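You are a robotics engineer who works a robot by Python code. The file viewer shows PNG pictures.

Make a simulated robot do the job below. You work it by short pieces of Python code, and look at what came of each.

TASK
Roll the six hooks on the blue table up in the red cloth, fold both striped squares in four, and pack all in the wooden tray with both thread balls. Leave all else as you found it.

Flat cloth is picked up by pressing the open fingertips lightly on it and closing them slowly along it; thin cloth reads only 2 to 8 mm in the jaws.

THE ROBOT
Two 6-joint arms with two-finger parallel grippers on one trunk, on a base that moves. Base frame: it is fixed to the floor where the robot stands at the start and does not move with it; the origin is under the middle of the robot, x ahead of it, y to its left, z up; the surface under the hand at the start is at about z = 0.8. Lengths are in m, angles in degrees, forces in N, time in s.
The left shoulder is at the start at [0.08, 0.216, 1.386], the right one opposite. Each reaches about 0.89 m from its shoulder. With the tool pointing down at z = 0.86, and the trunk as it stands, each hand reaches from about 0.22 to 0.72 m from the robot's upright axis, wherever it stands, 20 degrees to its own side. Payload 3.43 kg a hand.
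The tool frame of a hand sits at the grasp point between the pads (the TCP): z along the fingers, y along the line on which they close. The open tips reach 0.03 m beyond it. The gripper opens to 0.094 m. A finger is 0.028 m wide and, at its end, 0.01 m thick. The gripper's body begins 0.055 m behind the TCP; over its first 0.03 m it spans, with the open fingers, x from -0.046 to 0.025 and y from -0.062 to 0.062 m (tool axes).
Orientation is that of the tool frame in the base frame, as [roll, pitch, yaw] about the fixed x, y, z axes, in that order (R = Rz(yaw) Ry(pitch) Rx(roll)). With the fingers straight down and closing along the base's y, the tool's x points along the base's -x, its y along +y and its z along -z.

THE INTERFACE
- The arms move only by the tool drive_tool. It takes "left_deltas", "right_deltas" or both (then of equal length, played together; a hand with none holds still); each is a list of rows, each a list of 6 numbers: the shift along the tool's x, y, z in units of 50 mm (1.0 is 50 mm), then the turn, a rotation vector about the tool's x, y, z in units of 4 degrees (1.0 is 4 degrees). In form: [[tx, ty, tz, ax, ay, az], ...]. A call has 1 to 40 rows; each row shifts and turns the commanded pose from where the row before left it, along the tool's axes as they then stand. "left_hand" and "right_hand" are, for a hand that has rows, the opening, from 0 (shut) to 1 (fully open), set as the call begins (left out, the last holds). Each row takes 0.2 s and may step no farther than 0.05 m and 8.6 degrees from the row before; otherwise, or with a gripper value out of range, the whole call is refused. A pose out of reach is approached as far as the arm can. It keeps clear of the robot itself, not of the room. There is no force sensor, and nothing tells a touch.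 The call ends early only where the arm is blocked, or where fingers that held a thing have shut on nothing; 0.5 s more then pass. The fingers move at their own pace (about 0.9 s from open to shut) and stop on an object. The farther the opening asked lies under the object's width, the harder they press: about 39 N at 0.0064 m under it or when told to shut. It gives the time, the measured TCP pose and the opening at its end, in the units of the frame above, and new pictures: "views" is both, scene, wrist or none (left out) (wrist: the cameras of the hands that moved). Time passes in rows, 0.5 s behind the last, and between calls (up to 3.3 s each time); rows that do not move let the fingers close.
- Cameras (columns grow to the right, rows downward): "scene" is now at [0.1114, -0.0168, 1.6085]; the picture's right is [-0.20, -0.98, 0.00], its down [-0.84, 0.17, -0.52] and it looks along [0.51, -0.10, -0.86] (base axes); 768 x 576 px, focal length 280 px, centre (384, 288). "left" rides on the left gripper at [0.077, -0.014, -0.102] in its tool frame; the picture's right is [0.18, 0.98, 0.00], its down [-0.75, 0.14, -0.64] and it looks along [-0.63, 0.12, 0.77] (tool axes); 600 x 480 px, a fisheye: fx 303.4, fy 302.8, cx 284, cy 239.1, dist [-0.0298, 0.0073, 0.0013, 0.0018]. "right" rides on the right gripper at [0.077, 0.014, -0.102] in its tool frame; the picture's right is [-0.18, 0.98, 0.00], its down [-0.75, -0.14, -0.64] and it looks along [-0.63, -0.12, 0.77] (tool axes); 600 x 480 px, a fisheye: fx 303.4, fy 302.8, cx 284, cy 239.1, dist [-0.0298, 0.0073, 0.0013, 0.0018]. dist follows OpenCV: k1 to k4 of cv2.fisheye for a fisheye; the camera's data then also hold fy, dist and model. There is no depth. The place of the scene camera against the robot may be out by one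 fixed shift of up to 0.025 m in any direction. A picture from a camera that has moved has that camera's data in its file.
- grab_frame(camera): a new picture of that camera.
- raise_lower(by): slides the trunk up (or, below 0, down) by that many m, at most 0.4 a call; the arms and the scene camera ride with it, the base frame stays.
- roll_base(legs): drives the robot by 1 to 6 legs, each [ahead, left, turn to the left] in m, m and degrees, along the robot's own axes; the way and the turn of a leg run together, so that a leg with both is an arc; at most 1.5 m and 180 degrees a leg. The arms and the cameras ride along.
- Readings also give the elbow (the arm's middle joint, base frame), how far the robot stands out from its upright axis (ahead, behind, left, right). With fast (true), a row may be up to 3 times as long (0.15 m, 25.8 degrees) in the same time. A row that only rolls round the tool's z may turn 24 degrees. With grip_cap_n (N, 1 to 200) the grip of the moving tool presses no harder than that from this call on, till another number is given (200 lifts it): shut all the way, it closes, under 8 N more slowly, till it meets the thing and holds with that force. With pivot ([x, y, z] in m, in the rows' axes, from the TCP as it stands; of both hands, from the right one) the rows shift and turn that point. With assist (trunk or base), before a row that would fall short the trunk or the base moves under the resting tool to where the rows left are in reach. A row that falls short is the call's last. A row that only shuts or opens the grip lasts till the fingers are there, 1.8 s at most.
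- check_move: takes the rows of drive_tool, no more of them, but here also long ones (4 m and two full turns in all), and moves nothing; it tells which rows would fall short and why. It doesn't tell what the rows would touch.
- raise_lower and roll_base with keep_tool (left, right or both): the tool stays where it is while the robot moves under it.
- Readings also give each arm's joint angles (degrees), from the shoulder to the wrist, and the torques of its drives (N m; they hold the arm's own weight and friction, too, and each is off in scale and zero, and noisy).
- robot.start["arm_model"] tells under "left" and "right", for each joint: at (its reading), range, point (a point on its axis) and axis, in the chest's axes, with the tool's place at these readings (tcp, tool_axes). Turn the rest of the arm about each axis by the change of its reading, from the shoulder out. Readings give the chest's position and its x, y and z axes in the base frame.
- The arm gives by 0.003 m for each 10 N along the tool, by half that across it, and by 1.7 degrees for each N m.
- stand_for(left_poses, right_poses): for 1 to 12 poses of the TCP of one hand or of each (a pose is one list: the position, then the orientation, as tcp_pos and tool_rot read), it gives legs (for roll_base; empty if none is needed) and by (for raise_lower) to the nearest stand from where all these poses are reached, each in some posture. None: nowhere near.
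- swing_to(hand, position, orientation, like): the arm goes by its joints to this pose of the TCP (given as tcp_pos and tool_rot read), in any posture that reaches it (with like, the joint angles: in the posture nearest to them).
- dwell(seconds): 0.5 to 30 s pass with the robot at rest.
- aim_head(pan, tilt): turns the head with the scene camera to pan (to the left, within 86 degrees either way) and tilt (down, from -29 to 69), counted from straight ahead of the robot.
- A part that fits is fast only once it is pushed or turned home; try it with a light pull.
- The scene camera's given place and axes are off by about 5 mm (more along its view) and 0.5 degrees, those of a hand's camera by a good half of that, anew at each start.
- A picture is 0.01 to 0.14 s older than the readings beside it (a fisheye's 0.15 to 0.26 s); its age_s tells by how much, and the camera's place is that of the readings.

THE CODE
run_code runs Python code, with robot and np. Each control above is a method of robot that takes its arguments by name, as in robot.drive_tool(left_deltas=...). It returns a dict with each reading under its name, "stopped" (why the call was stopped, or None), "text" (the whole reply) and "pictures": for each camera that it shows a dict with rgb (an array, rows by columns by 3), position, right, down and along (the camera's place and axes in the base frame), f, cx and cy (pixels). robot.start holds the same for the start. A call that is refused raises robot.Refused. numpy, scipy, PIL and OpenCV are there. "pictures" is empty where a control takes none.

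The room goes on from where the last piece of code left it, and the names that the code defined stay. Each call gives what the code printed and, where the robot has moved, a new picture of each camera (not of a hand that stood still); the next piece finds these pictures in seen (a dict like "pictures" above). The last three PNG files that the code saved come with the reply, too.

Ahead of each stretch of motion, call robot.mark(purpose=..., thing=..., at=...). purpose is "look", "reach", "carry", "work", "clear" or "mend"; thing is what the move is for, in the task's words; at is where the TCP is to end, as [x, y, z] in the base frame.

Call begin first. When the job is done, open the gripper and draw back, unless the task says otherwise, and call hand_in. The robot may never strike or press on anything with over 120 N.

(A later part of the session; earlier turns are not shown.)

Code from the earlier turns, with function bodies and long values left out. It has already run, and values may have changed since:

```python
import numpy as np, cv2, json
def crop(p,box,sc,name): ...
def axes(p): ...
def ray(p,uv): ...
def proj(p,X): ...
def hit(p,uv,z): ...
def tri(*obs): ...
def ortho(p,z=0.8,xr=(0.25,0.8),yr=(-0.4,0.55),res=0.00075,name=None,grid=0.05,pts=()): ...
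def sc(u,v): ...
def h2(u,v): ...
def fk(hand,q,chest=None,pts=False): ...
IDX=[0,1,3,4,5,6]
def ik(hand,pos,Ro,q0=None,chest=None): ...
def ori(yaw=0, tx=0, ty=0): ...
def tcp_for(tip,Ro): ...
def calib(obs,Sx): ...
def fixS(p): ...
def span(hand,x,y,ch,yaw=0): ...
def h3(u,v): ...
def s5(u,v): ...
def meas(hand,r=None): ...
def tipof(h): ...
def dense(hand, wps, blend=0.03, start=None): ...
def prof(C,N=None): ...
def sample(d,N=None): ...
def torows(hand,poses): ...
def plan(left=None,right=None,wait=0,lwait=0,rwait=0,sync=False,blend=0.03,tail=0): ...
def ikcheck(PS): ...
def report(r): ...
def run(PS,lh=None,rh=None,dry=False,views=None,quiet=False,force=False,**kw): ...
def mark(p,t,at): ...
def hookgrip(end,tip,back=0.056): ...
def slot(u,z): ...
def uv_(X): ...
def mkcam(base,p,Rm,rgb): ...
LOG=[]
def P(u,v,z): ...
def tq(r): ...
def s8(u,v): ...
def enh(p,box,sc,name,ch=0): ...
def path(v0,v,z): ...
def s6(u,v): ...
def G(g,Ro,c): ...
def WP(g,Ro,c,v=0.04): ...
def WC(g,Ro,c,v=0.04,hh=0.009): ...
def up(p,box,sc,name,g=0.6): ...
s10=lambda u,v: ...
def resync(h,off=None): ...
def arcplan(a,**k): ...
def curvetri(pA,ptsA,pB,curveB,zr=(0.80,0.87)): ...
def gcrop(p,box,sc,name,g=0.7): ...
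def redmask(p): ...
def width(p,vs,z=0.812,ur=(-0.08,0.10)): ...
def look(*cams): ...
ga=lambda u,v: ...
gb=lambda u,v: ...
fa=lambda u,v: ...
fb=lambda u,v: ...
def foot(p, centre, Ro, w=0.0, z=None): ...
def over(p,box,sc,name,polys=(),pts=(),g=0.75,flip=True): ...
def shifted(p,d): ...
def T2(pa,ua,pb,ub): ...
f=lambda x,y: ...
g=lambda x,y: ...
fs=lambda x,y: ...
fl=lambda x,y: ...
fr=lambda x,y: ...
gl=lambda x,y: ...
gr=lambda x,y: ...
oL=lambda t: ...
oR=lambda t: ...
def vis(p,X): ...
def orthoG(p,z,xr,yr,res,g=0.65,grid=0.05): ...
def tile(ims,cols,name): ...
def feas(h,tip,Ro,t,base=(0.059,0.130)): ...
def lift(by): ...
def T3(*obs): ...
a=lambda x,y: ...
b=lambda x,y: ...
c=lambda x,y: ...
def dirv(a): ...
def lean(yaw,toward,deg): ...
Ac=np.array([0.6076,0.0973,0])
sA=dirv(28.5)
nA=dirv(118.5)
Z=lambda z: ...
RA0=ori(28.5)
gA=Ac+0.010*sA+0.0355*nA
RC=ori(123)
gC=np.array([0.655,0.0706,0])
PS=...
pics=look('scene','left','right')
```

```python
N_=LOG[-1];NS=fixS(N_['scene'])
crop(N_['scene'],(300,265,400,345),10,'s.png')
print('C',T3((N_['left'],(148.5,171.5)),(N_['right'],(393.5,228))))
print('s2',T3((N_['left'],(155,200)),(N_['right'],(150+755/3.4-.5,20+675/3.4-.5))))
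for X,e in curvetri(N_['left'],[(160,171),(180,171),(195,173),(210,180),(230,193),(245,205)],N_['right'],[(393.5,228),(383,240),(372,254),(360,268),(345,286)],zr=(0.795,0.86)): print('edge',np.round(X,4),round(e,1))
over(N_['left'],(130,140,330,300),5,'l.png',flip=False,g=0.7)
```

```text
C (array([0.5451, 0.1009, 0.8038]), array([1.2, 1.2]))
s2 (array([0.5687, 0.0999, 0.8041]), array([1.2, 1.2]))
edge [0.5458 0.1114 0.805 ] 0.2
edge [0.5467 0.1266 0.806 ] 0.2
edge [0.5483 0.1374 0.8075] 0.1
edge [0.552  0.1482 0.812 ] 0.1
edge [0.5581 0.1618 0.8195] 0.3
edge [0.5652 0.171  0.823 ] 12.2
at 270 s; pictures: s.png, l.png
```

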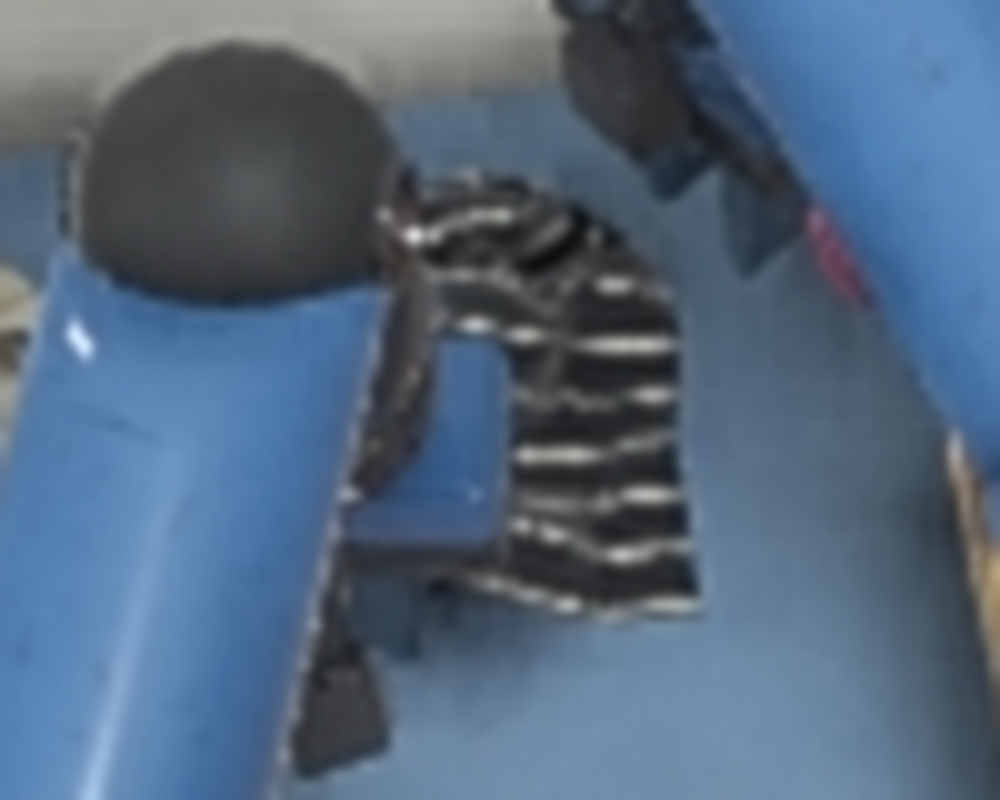

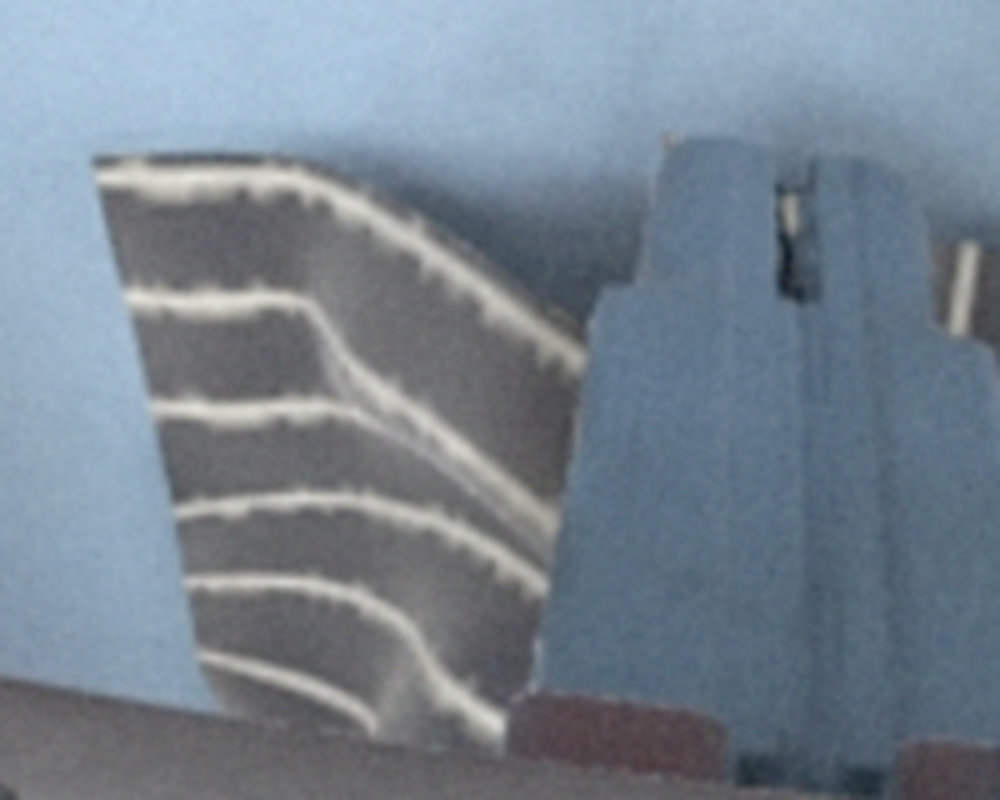

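```python
mark('work','dark striped square',[0.54,0.205,0.895])
PS=plan(left=[([0.54,0.207,0.895],ori(-12,-10,30),0.012)],right=[([0.61,0.055,0.88],ori(105),0.03),([0.553,0.055,0.875],ori(90),0.02)],sync=True,blend=0.025)
run(PS,dry=True)
r=run(PS,rh=0.034)
pics=look('scene','left','right')
over(pics['right'],(120,100,440,320),3,'r.png',flip=False,g=0.6)
up(pics['left'],(0,60,480,330),2.1,'l.png',0.7)
crop(pics['scene'],(300,265,400,345),10,'s.png')
```

```text
7 rows every row is in reach
7 rows
left tip [0.5405 0.2077 0.8966] err mm [0.5 0.6 1.7] deg 0.2 w 0.0022 q [-3.4, 1.6, 0.0, 104.4, 29.0, -92.8, -3.6]
right tip [0.5527 0.0552 0.8744] err mm [-0.3  0.2 -0.6] deg 0.0 w 0.0336 q [-18.8, 13.4, 0.0, 91.7, 0.0, -105.1, -71.2]
t 272.0 stopped None chest [0.0597, 0.1301, 1.4063]
at 272 s; pictures: scene, right, left, r.png, l.png, s.png
```

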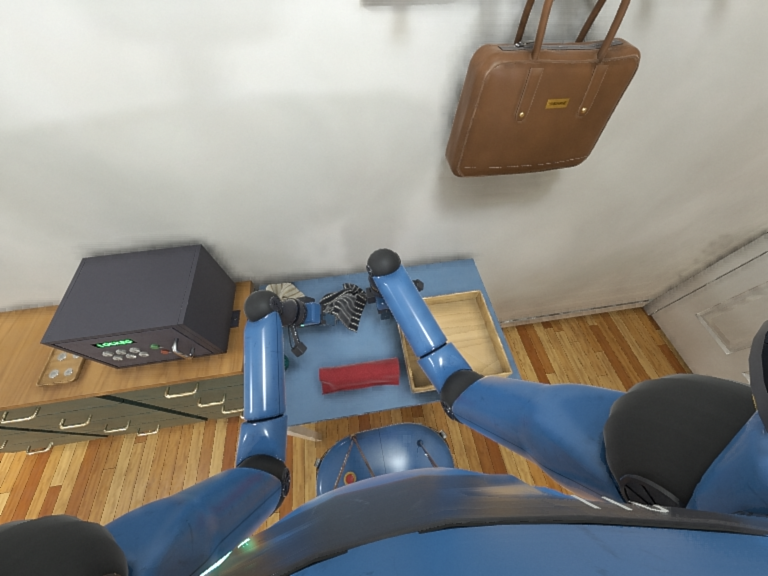

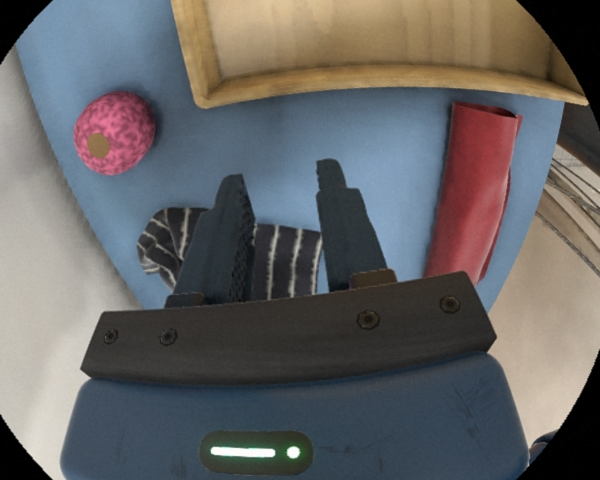

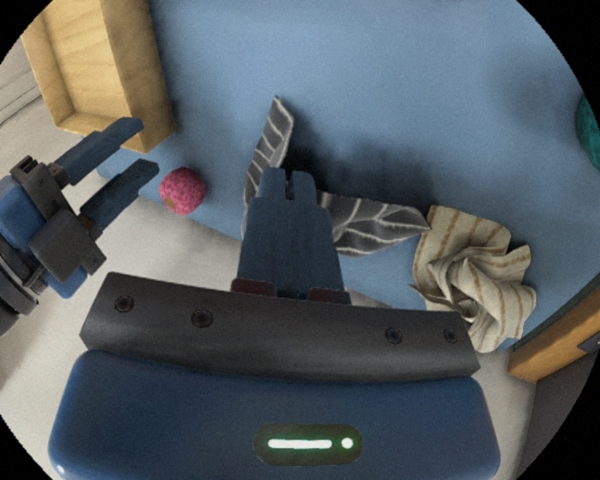

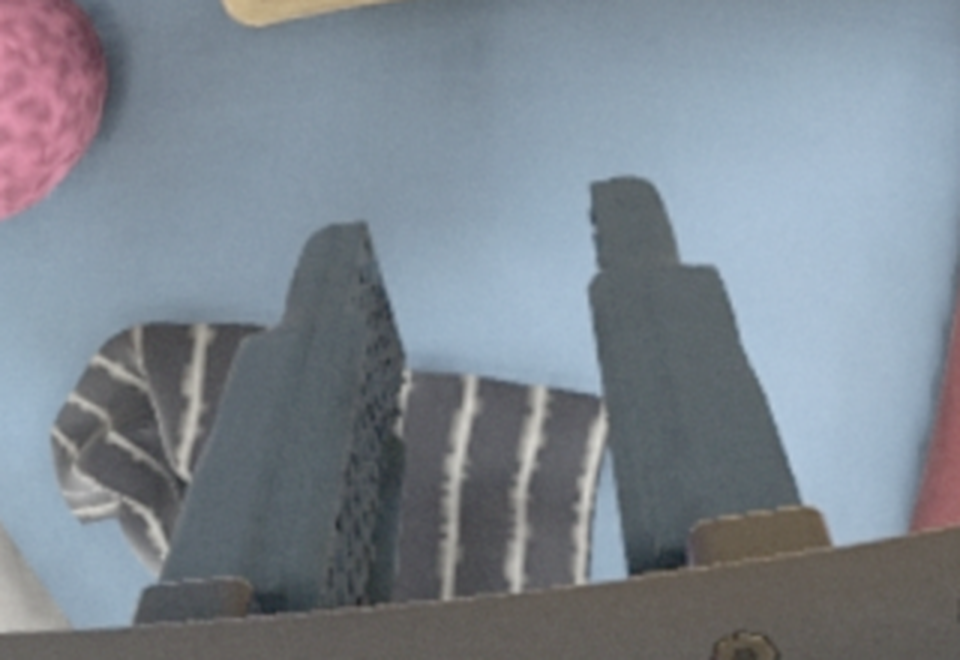

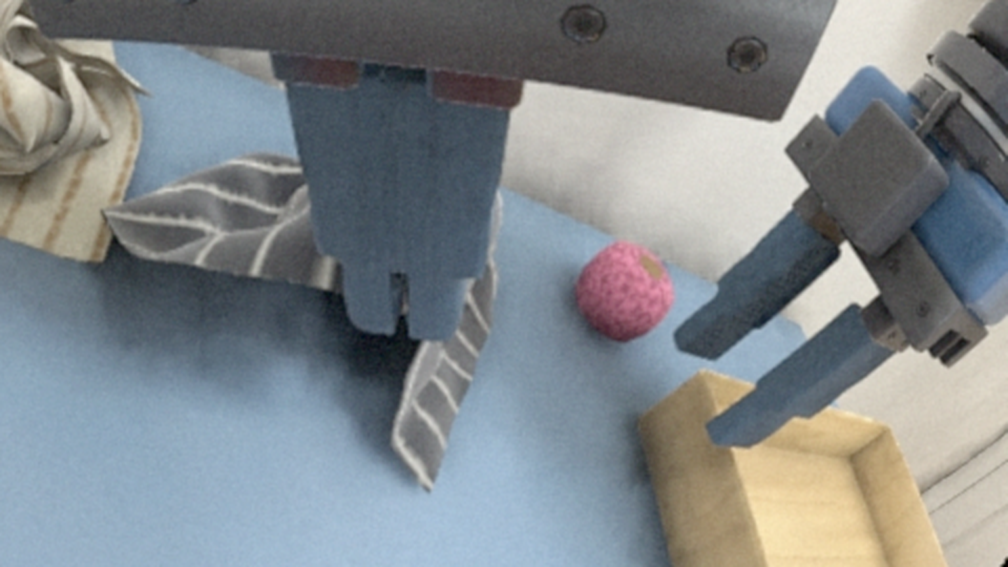

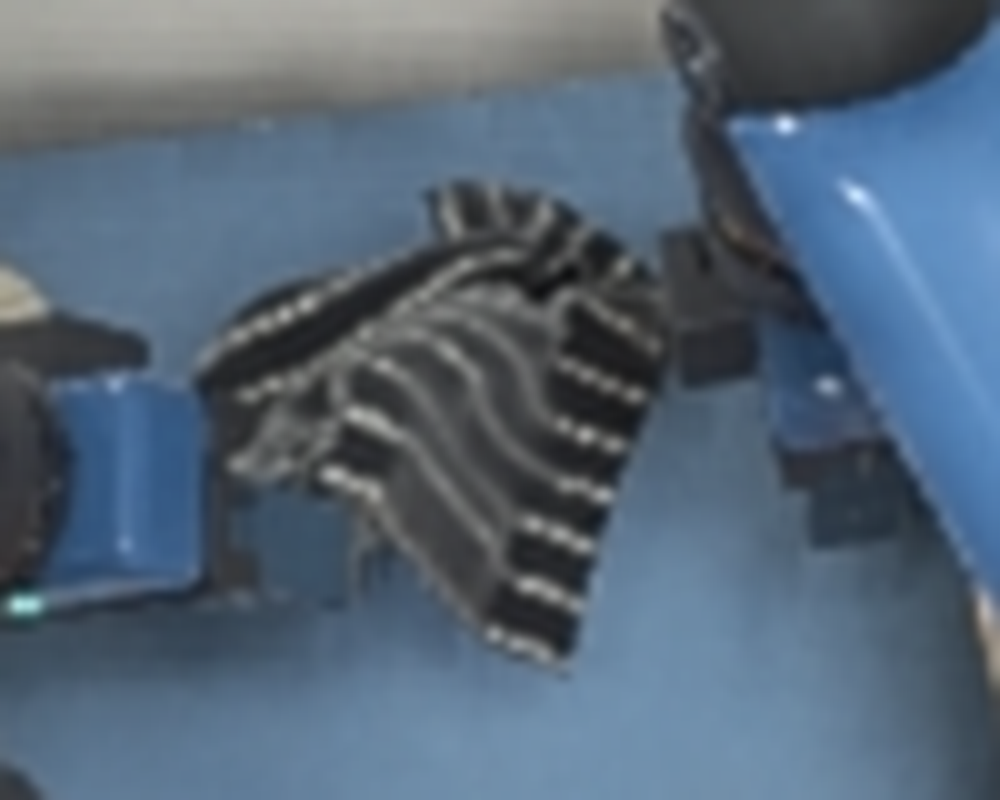

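```python
for h,p,Ro in(('left',(0.54,0.21,1.01),ori(-12,-10,30)),('left',(0.55,0.21,1.01),ori(-12,-10,40)),('left',(0.55,0.21,1.05),ori(-12,-10,45)),('right',(0.49,0.17,0.92),ori(0,-60)),('right',(0.555,0.19,0.89),ori(0,-60)),('right',(0.555,0.19,0.89),ori(0,-50)),('right',(0.6,0.05,1.05),ori(90,-45))):
    q,e=feas(h,p,Ro,0.02);print(h,p,round(e,1),np.round(q[IDX]),np.round(fk(h,q,pts=True)[2][[3,5]],3).tolist())
print('C',T3((LOG[-1]['left'],(276,95)),(fixS(LOG[-1]['scene']),(356.5,332))))
```

```text
left (0.54, 0.21, 1.01) 0.0 [  -3.    8.  119.   31. -110.    6.] [[0.224, 0.341, 1.052], [0.502, 0.327, 1.21]]
left (0.55, 0.21, 1.01) 0.0 [   2.    8.  114.   42. -106.    4.] [[0.224, 0.349, 1.052], [0.513, 0.36, 1.187]]
left (0.55, 0.21, 1.05) 0.0 [   5.   10.  116.   49. -109.    8.] [[0.237, 0.353, 1.056], [0.514, 0.375, 1.213]]
right (0.49, 0.17, 0.92) 0.0 [-60. -10. 105. -54. -68.  69.] [[0.127, -0.107, 1.043], [0.287, 0.17, 1.038]]
right (0.555, 0.19, 0.89) 0.0 [-52.  -1.  91. -54. -58.  69.] [[0.158, -0.061, 1.043], [0.352, 0.19, 1.008]]
right (0.555, 0.19, 0.89) 0.0 [-49.   1.  95. -40. -65.  57.] [[0.168, -0.053, 1.045], [0.376, 0.19, 1.041]]
right (0.6, 0.05, 1.05) 0.0 [-25.   3. 126. -17. -87. -71.] [[0.189, -0.063, 1.046], [0.434, 0.05, 1.216]]
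C (array([0.5335, 0.1457, 0.7985]), array([1.4, 1.4]))
at 272 s; pictures: none, as the robot has not moved
```

```python
mark('reach','dark striped square',[0.475,0.15,0.925])
PS=plan(left=[([0.552,0.21,1.01],ori(-12,-10,40),0.015)],right=[([0.515,0.075,0.915],ori(48,-28),0.03),([0.478,0.15,0.925],ori(0,-55),0.025)],sync=True,blend=0.04)
run(PS,dry=True)
r=run(PS,rh=0.04)
pics=look('scene','left','right')
up(pics['right'],(0,0,600,480),1.7,'r.png',0.65)
up(pics['left'],(100,40,480,330),2.6,'l.png',0.65)
crop(pics['scene'],(280,250,400,350),8,'s.png')
```

```text
15 rows every row is in reach
15 rows
left tip [0.5524 0.211  1.0111] err mm [0.4 0.8 1.2] deg 0.5 w 0.0022 q [2.1, 7.9, 0.0, 114.0, 41.9, -106.5, 4.2]
right tip [0.4777 0.1508 0.9248] err mm [-0.3  0.6 -0.2] deg 0.3 w 0.0398 q [-58.2, -12.6, 0.0, 111.9, -47.5, -70.3, 62.8]
t 275.6 stopped None chest [0.0596, 0.1304, 1.4063]
at 276 s; pictures: scene, right, left, r.png, l.png, s.png
```

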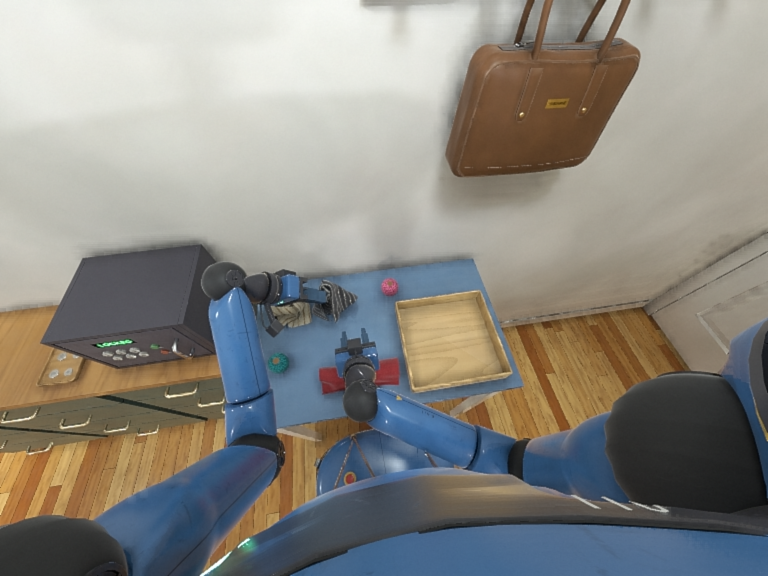

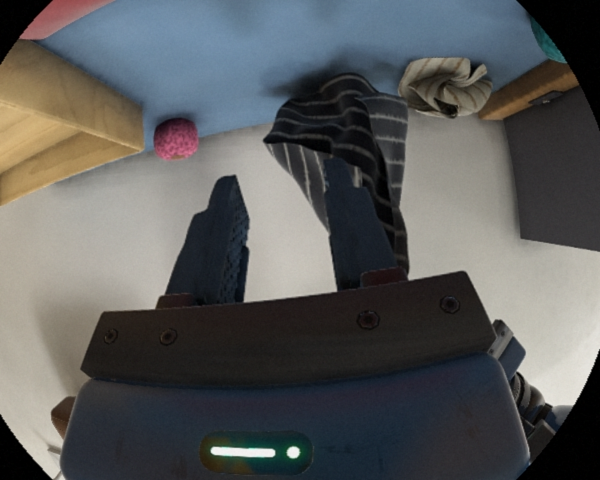

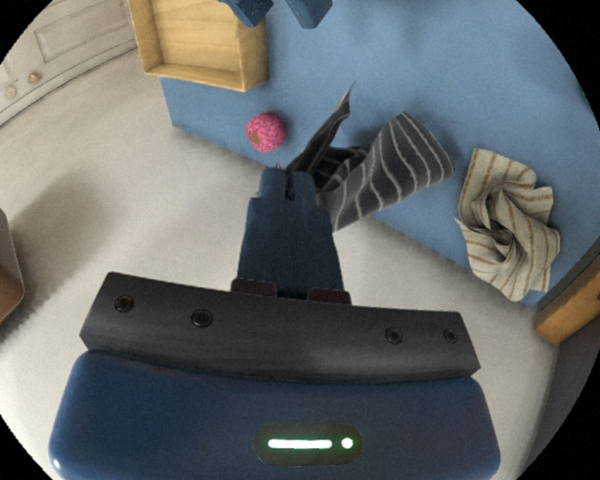

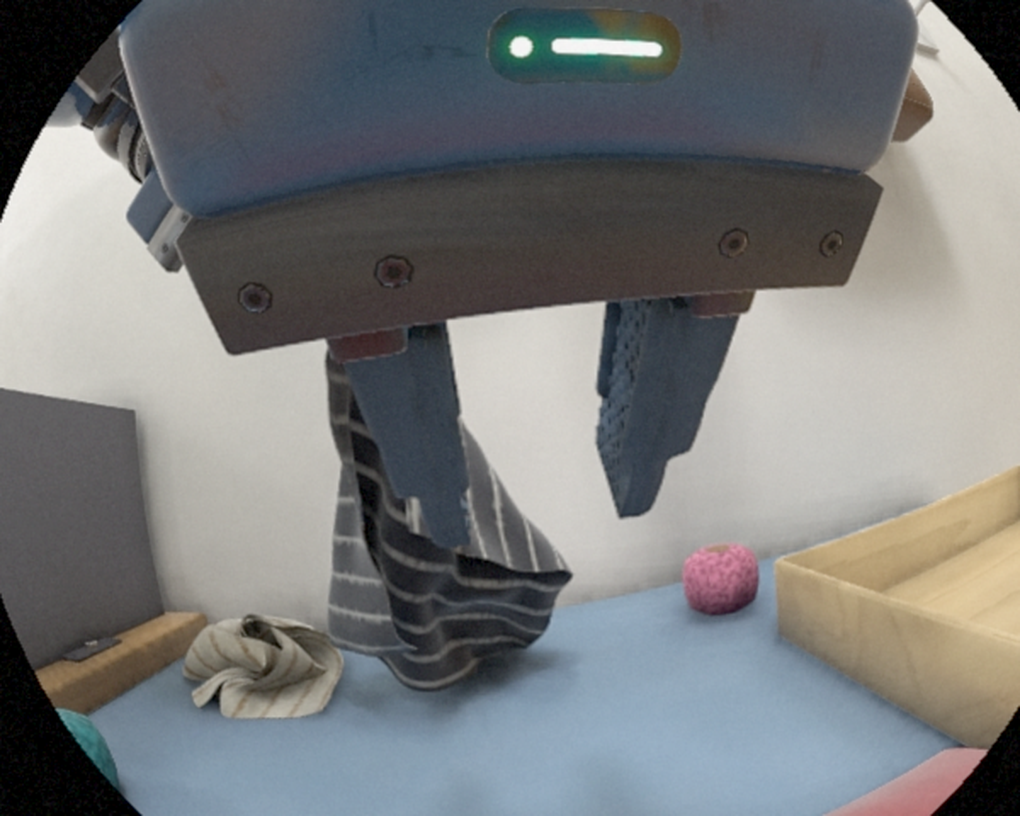

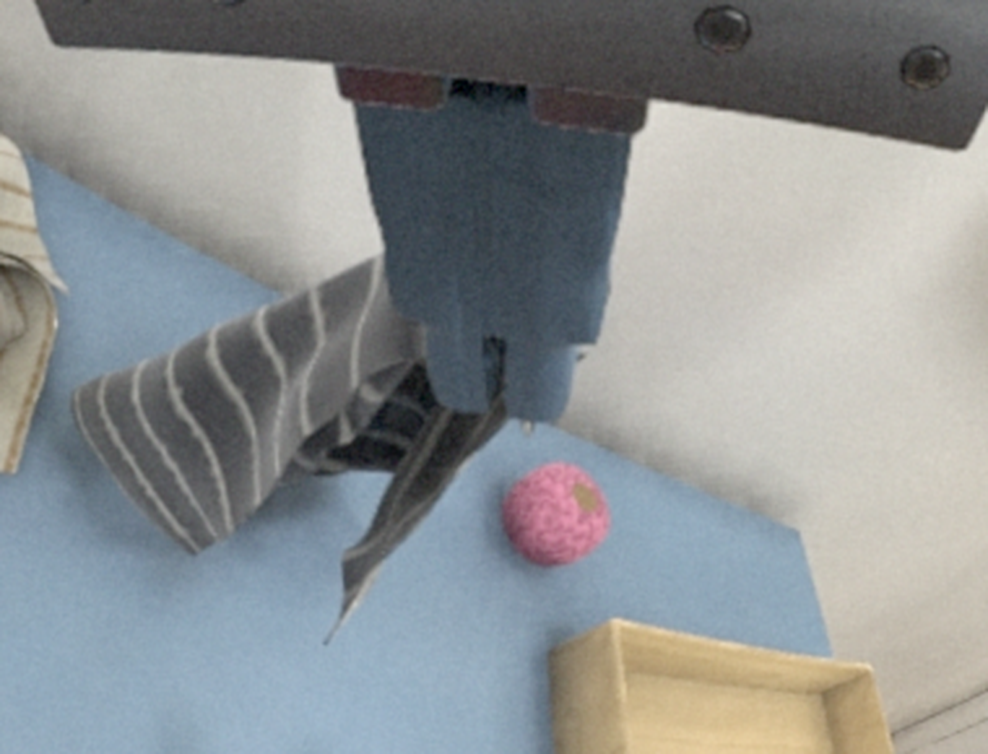

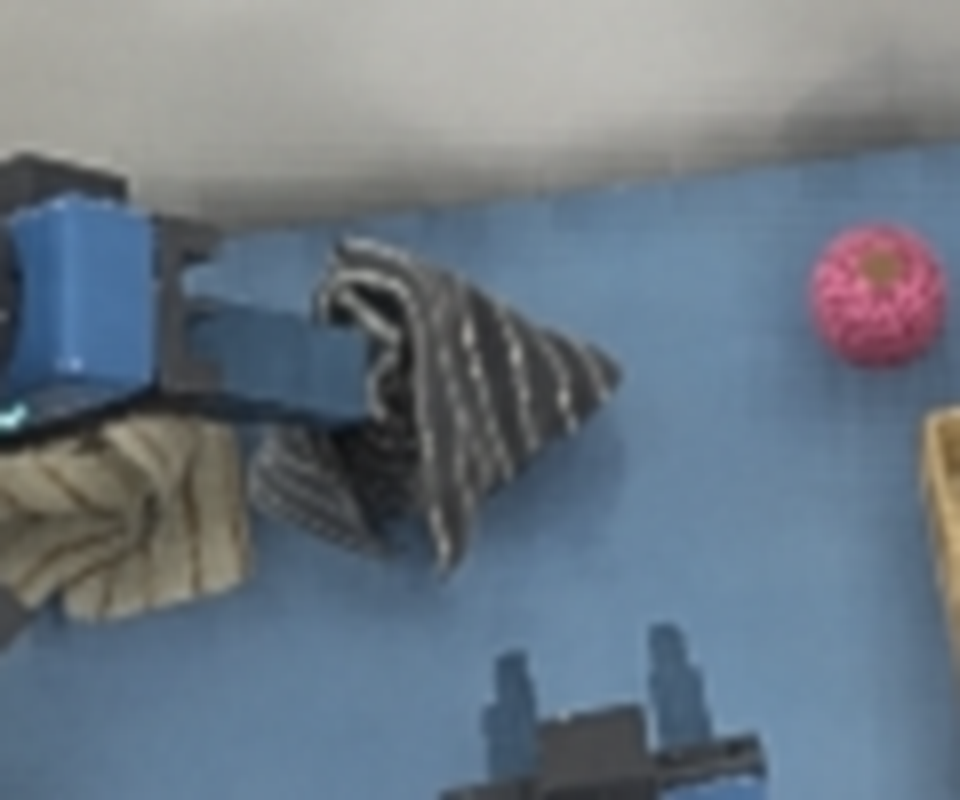

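```python
O=LOG[-1];OS=fixS(O['scene'])
lu=lambda x,y:(480-x/2.6-.5,330-y/2.6-.5)
su=lambda x,y:(280+x/8-.5,250+y/8-.5)
print('C',T3((O['left'],lu(325,645)),(OS,su(445,577))))
print('far pt',T3((O['right'],(263,141)),(OS,su(622,375))))
print('B',T3((O['left'],lu(197,553)),(OS,su(385,555))))
over(O['right'],(250,60,430,290),4.2,'r.png',flip=True,g=0.6,pts=[proj(O['right'],T3((O['left'],lu(325,645)),(OS,su(445,577)))[0])])
for X,e in curvetri(OS,[su(440,555),su(428,510),su(418,460),su(412,400),su(408,330)],O['left'],[lu(325,645),lu(343,600),lu(343,555),lu(365,535),lu(390,485),lu(425,435),lu(450,410)],zr=(0.86,1.05)): print('AC edge',np.round(X,4),round(e,1))
for X,e in curvetri(OS,[su(462,555),su(480,510),su(520,478),su(570,432)],O['right'],[(362,183),(352,160),(332,157),(310,150),(285,144),(263,141)],zr=(0.84,1.0)): print('CD edge',np.round(X,4),round(e,1))
```

```text
C (array([0.5251, 0.197 , 0.9149]), array([0.4, 0.4]))
far pt (array([0.6246, 0.1238, 0.8596]), array([0.1, 0.1]))
B (array([0.561 , 0.222 , 0.8702]), array([0.5, 0.5]))
AC edge [0.5313 0.1971 0.921 ] 0.2
AC edge [0.5466 0.1987 0.9265] 0.1
AC edge [0.5564 0.1981 0.9455] 0.2
AC edge [0.5695 0.1957 0.964 ] 0.2
AC edge [0.5943 0.1937 0.969 ] 23.8
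CD edge [0.5376 0.191  0.905 ] 0.2
CD edge [0.557 0.183 0.899] 0.2
CD edge [0.5729 0.1677 0.8875] 0.2
CD edge [0.5957 0.1471 0.874 ] 0.2
at 276 s; pictures: r.png
```

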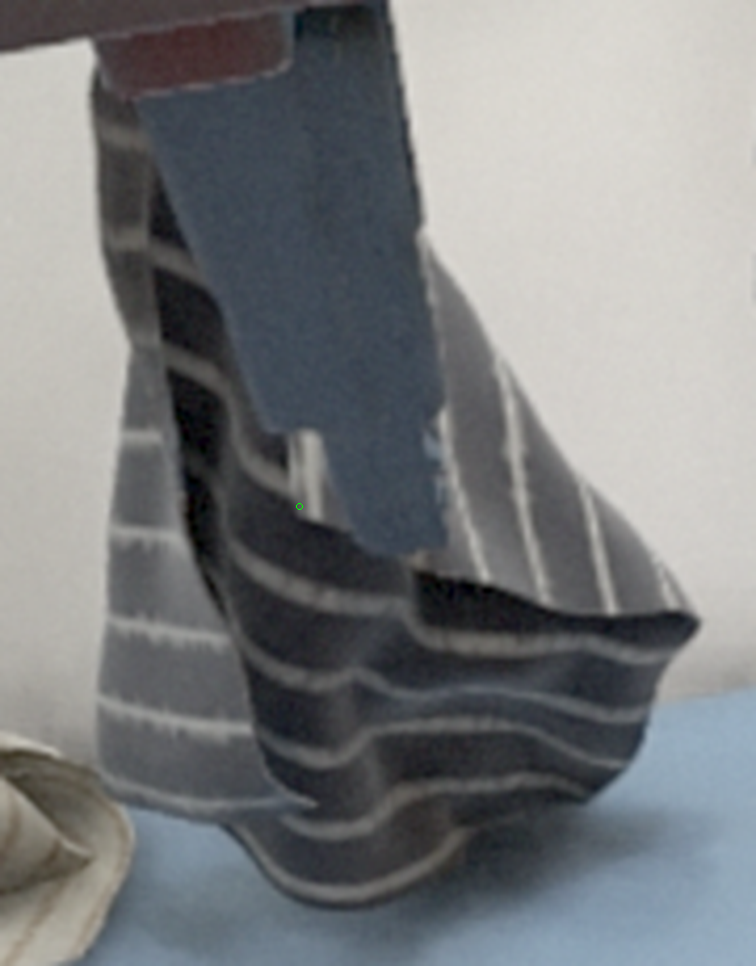

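```python
Rg=ori(-8,-50);Cc=np.array([0.525,0.197,0.915]);ed=-Rg[:,0]
print(Rg[:,2],ed)
g1=Cc+0.016*ed+0.002*Rg[:,2]+[0,-0.001,0]
mark('reach','dark striped square',g1)
r=run(plan(right=[(g1-0.03*Rg[:,2],Rg,0.025),(g1,Rg,0.012)],blend=0.015),rh=0.03)
pics=look('scene','left','right')
up(pics['right'],(160,40,420,310),3.6,'r.png',0.6)
up(pics['left'],(220,0,480,240),3.8,'l.png',0.65)
crop(pics['scene'],(300,260,380,350),10,'s.png')
```

```text
[ 0.766   0.     -0.6428] [ 0.6365 -0.1392  0.7586]
6 rows
left tip [0.5523 0.2108 1.0109] err mm [0.3 0.6 1. ] deg 0.4 w 0.0022 q [2.1, 7.9, 0.0, 114.0, 41.9, -106.5, 4.2]
right tip [0.5375 0.1939 0.9255] err mm [ 0.8  0.  -0.4] deg 0.3 w 0.0316 q [-52.0, -0.2, 0.0, 102.7, -39.6, -71.0, 62.2]
t 277.9 stopped None chest [0.0595, 0.1303, 1.4063]
at 278 s; pictures: scene, right, r.png, l.png, s.png
```

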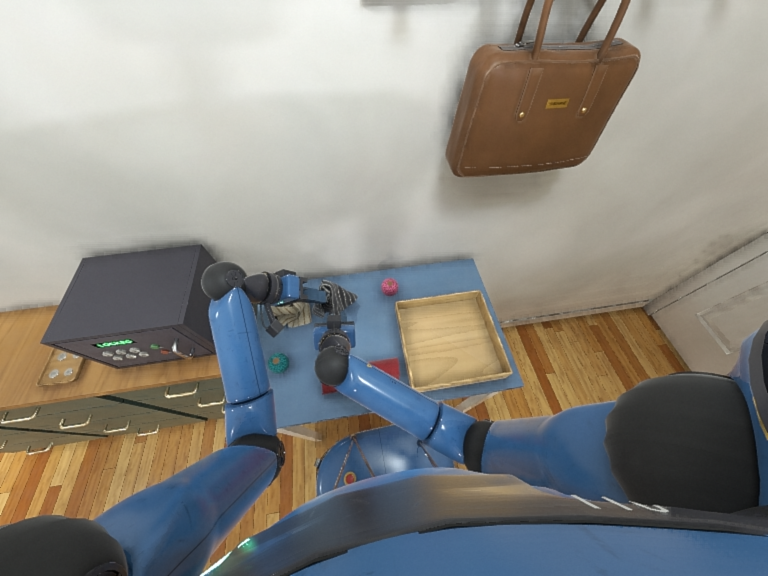

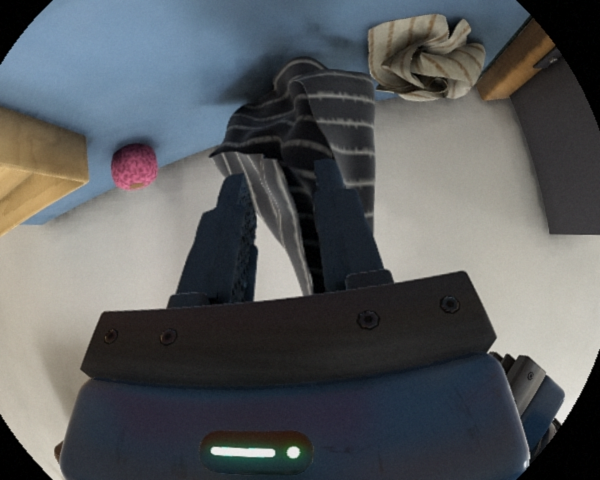

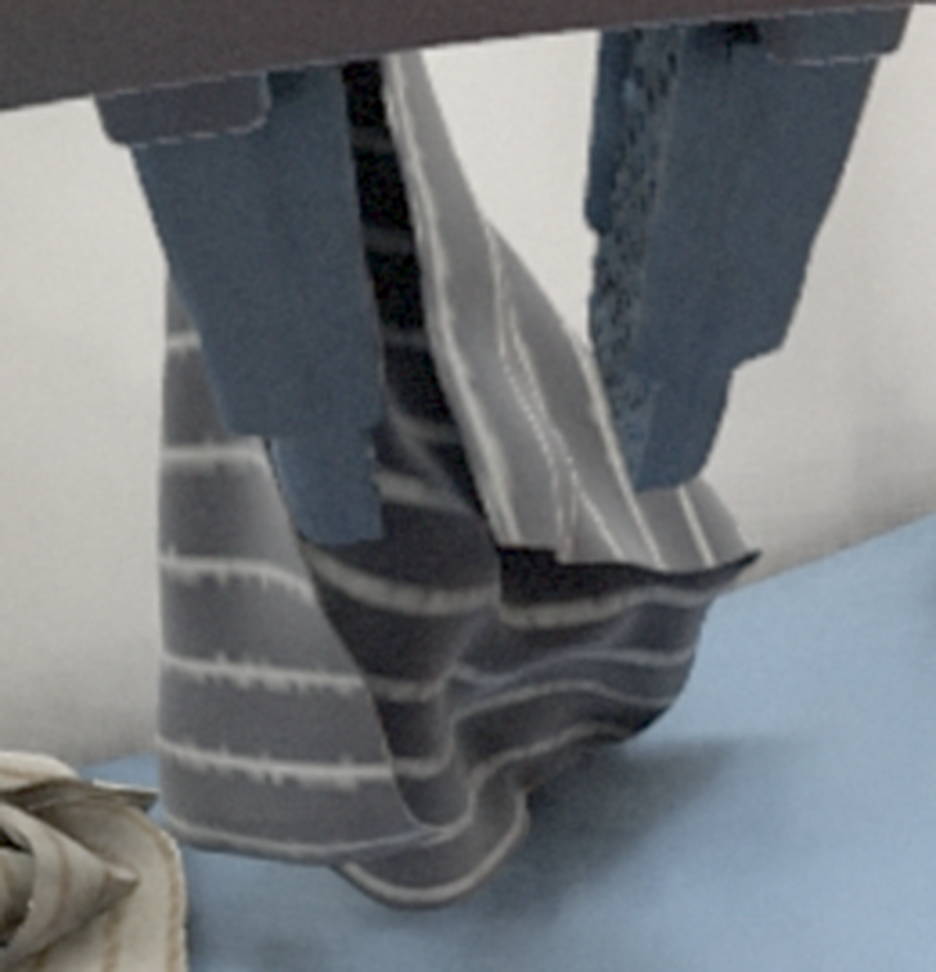

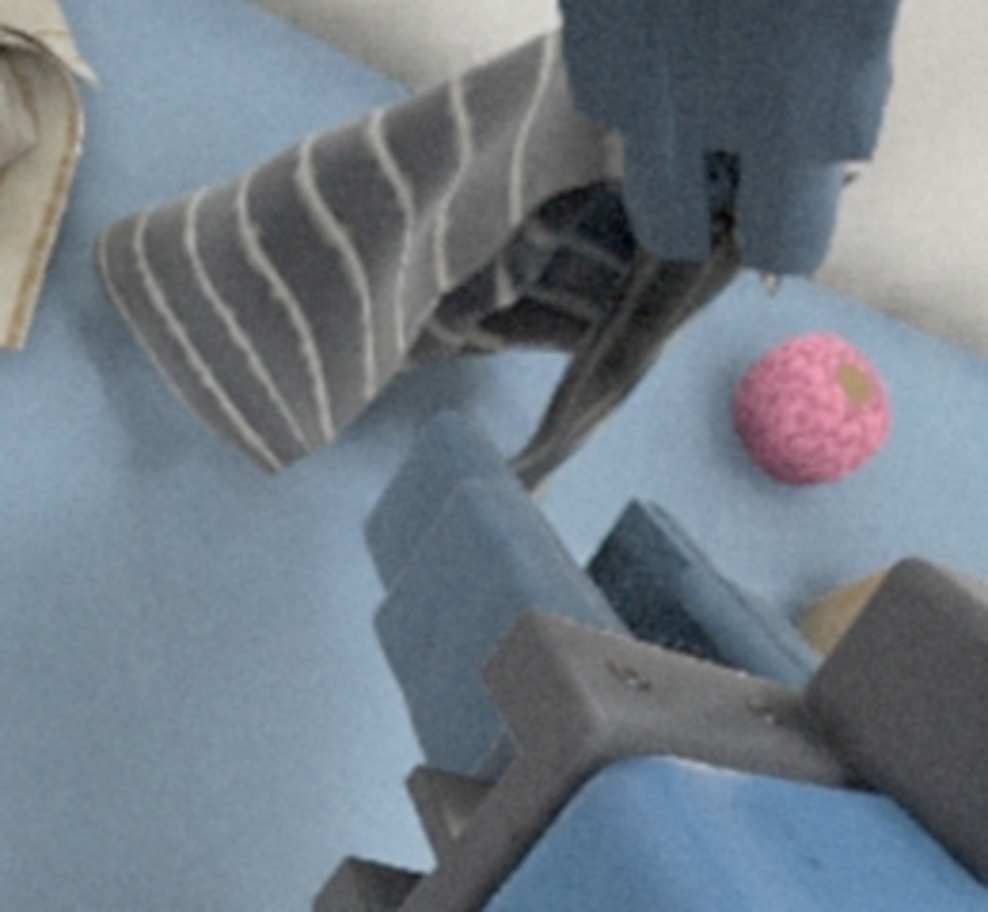

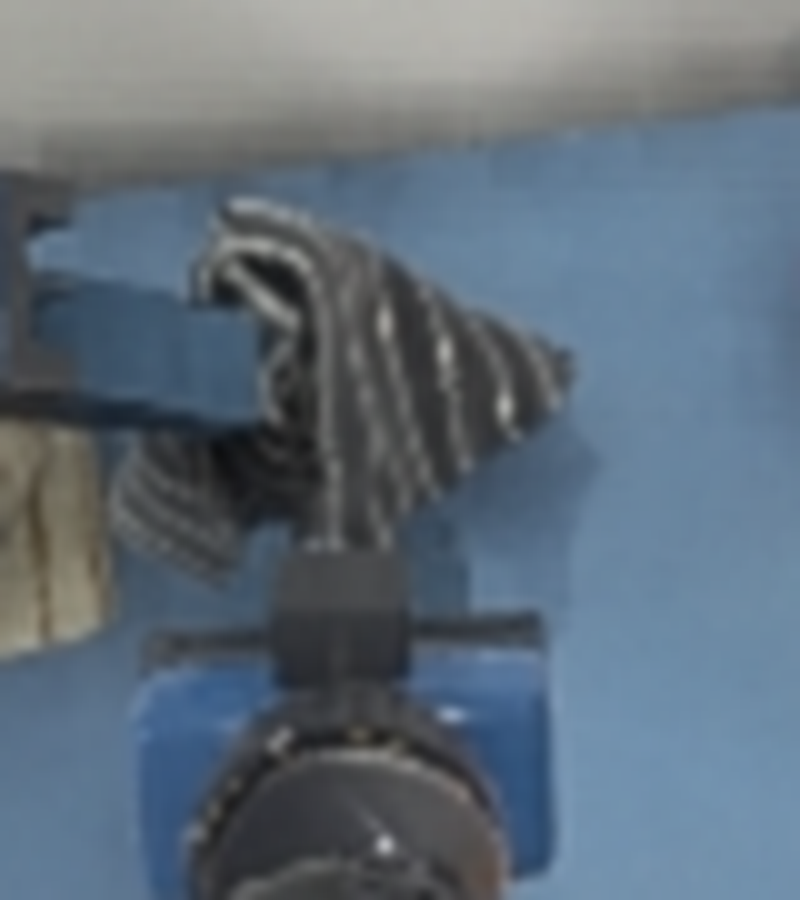

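```python
Q=LOG[-1]
Cn,e=T3((O['right'],(359.3,166.9)),(Q['right'],(281.5,158.1)),(O['left'],lu(325,645)));print(Cn,e,'in tool',Rg.T@(Cn-tipof('right')))
loc=Rg.T@(Cn-tipof('right'))
g2=Cn+0.015*ed+0.015*Rg[:,2]+Rg[:,1]*(-0.001)
print(g2-tipof('right'))
mark('reach','dark striped square',g2)
run(plan(right=[(g2,Rg,0.008)]),quiet=True)
r=run(plan(right=[],wait=1),rh=0,grip_cap_n=18)
pics=look('scene','left','right')
up(pics['right'],(160,40,420,310),3.6,'r.png',0.6)
up(pics['left'],(220,0,480,240),3.8,'l.png',0.65)
```

```text
[0.5248 0.1977 0.9137] [0.2 0.9 1.1] in tool [ 0.0174  0.0015 -0.0013]
[ 0.009   0.0008 -0.0105]
1 rows
left tip [0.5523 0.2106 1.0109] err mm [0.3 0.4 1. ] deg 0.4 w 0.0022 q [2.1, 7.9, 0.0, 114.0, 41.9, -106.5, 4.2]
right tip [0.5456 0.1955 0.9147] err mm [-0.2  0.8 -0.6] deg 0.3 w 0.0017 q [-51.1, 0.6, 0.0, 99.8, -39.6, -69.0, 62.8]
t 281.9 stopped None chest [0.0595, 0.1301, 1.4063]
at 282 s; pictures: scene, right, r.png, l.png
```

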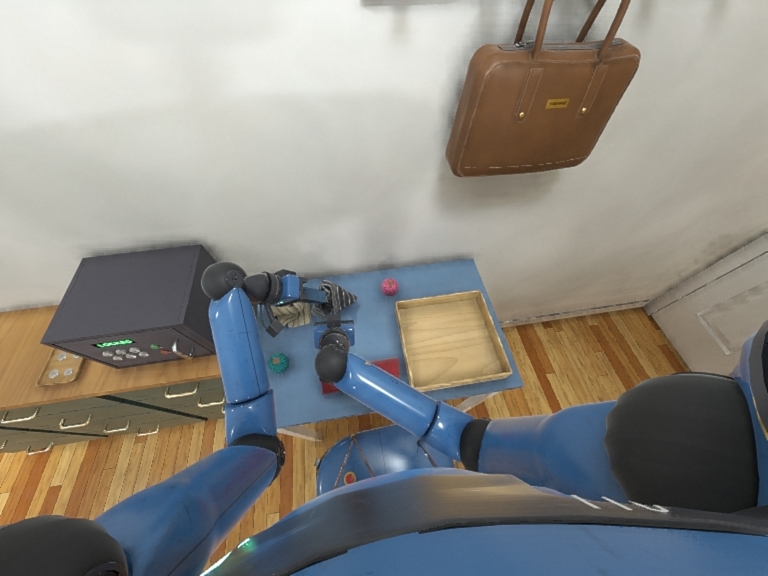

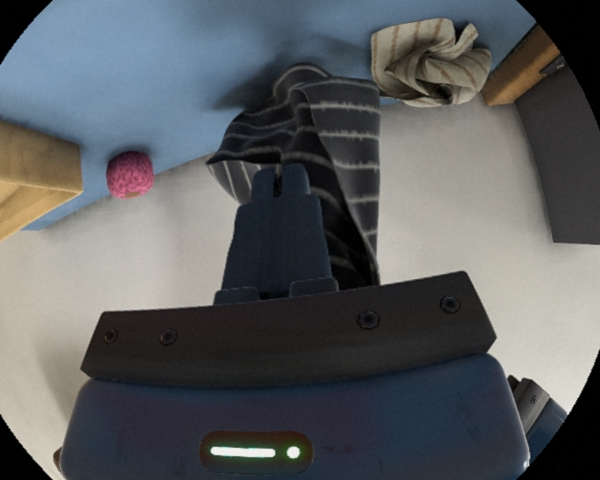

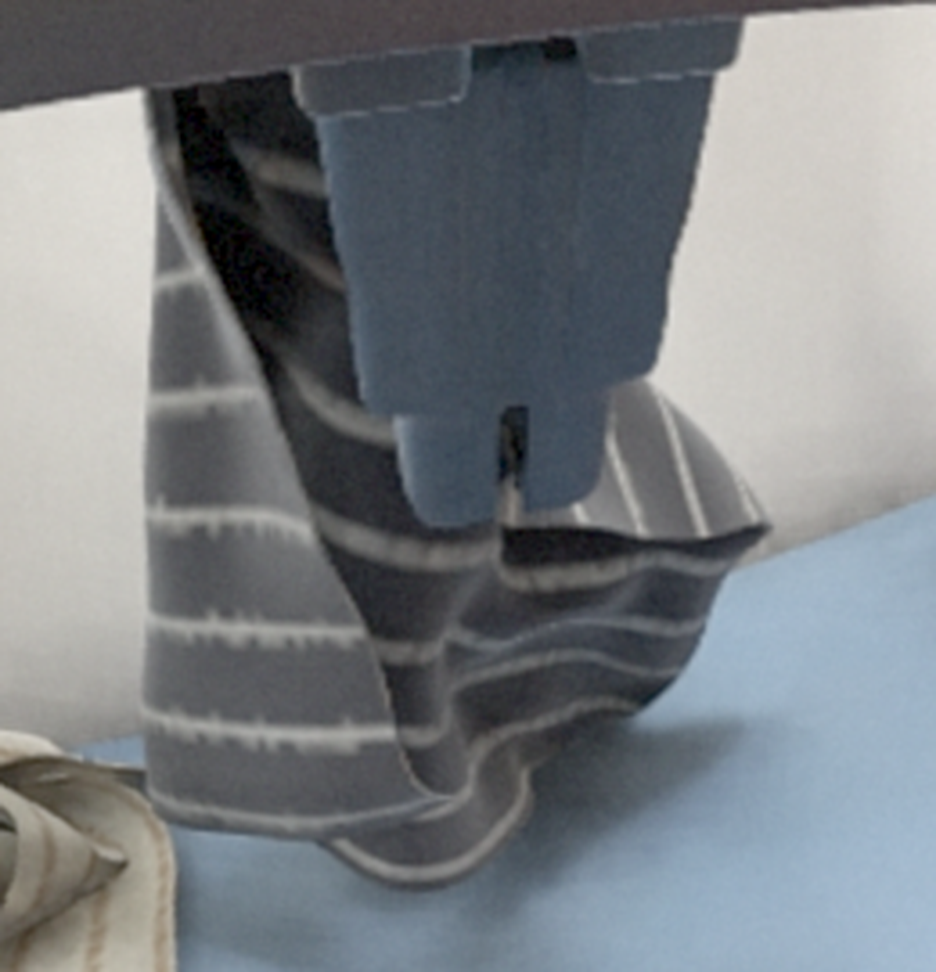

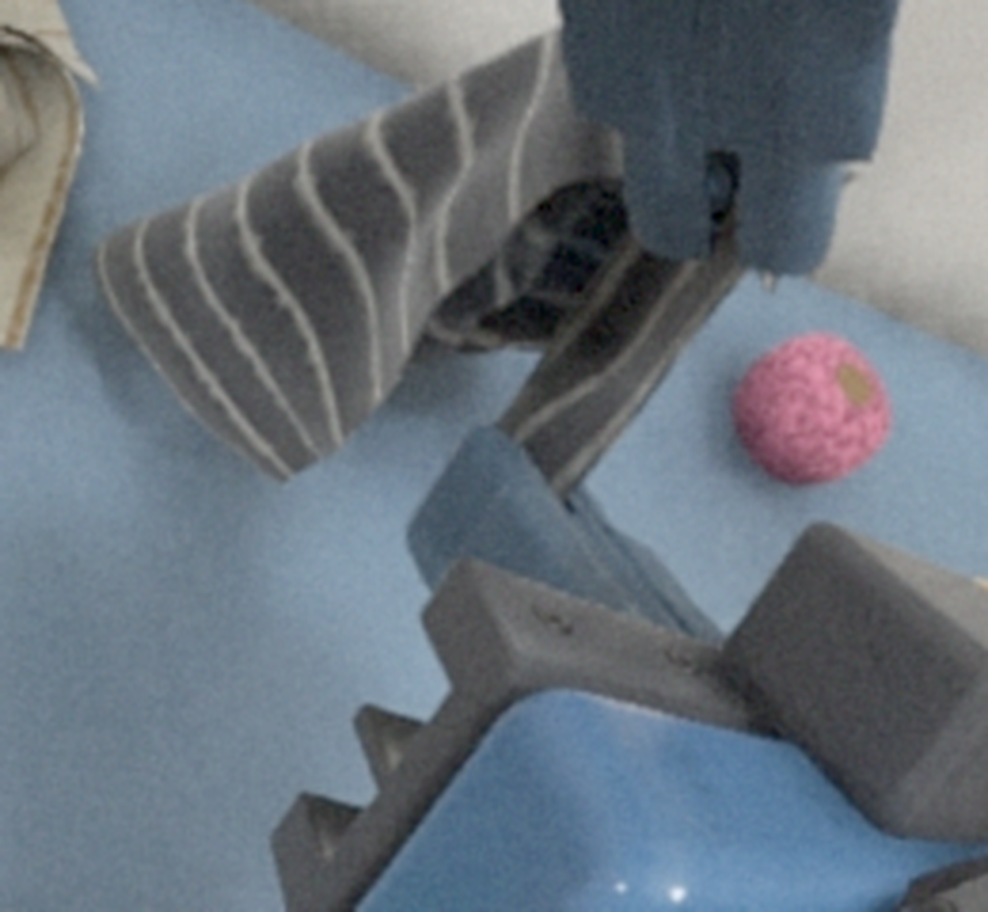

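```python
mark('work','dark striped square',[0.62,0.10,1.06])
PS=plan(left=[([0.585,0.225,1.04],ori(-45,-20,32),0.02),([0.62,0.238,1.06],ori(-90,-32,10),0.02)],
        right=[([0.575,0.135,0.965],ori(40,-45,-8),0.02),([0.62,0.104,1.06],ori(90,-34,-10),0.02)],sync=True,blend=0.04)
print([round(float(np.linalg.norm((a[0]+a[1][:,2]*.03)-(b[0]+b[1][:,2]*.03))),3) for a,b in zip(PS['left'],PS['right'])])
run(PS,dry=True)
r=run(PS)
pics=look('scene','left','right')
up(pics['right'],(100,20,500,330),2.4,'r.png',0.6)
up(pics['left'],(100,20,500,330),2.4,'l.png',0.65)
crop(pics['scene'],(290,210,400,320),8,'s.png')
```

```text
[0.096, 0.098, 0.102, 0.107, 0.112, 0.115, 0.116, 0.118, 0.119, 0.121, 0.125, 0.131, 0.134]
13 rows every row is in reach
13 rows
left tip [0.6198 0.239  1.0618] err mm [-0.2  1.   1.8] deg 0.2 w 0.0022 q [-10.9, 12.1, 0.0, 122.8, 3.5, -101.6, -77.3]
right tip [0.6197 0.1036 1.0598] err mm [-0.3 -0.5 -0.2] deg 0.2 w 0.0017 q [-23.2, 13.8, 0.0, 119.0, -3.8, -97.4, -68.6]
t 285.0 stopped None chest [0.0594, 0.13, 1.4063]
at 285 s; pictures: scene, right, left, r.png, l.png, s.png
```

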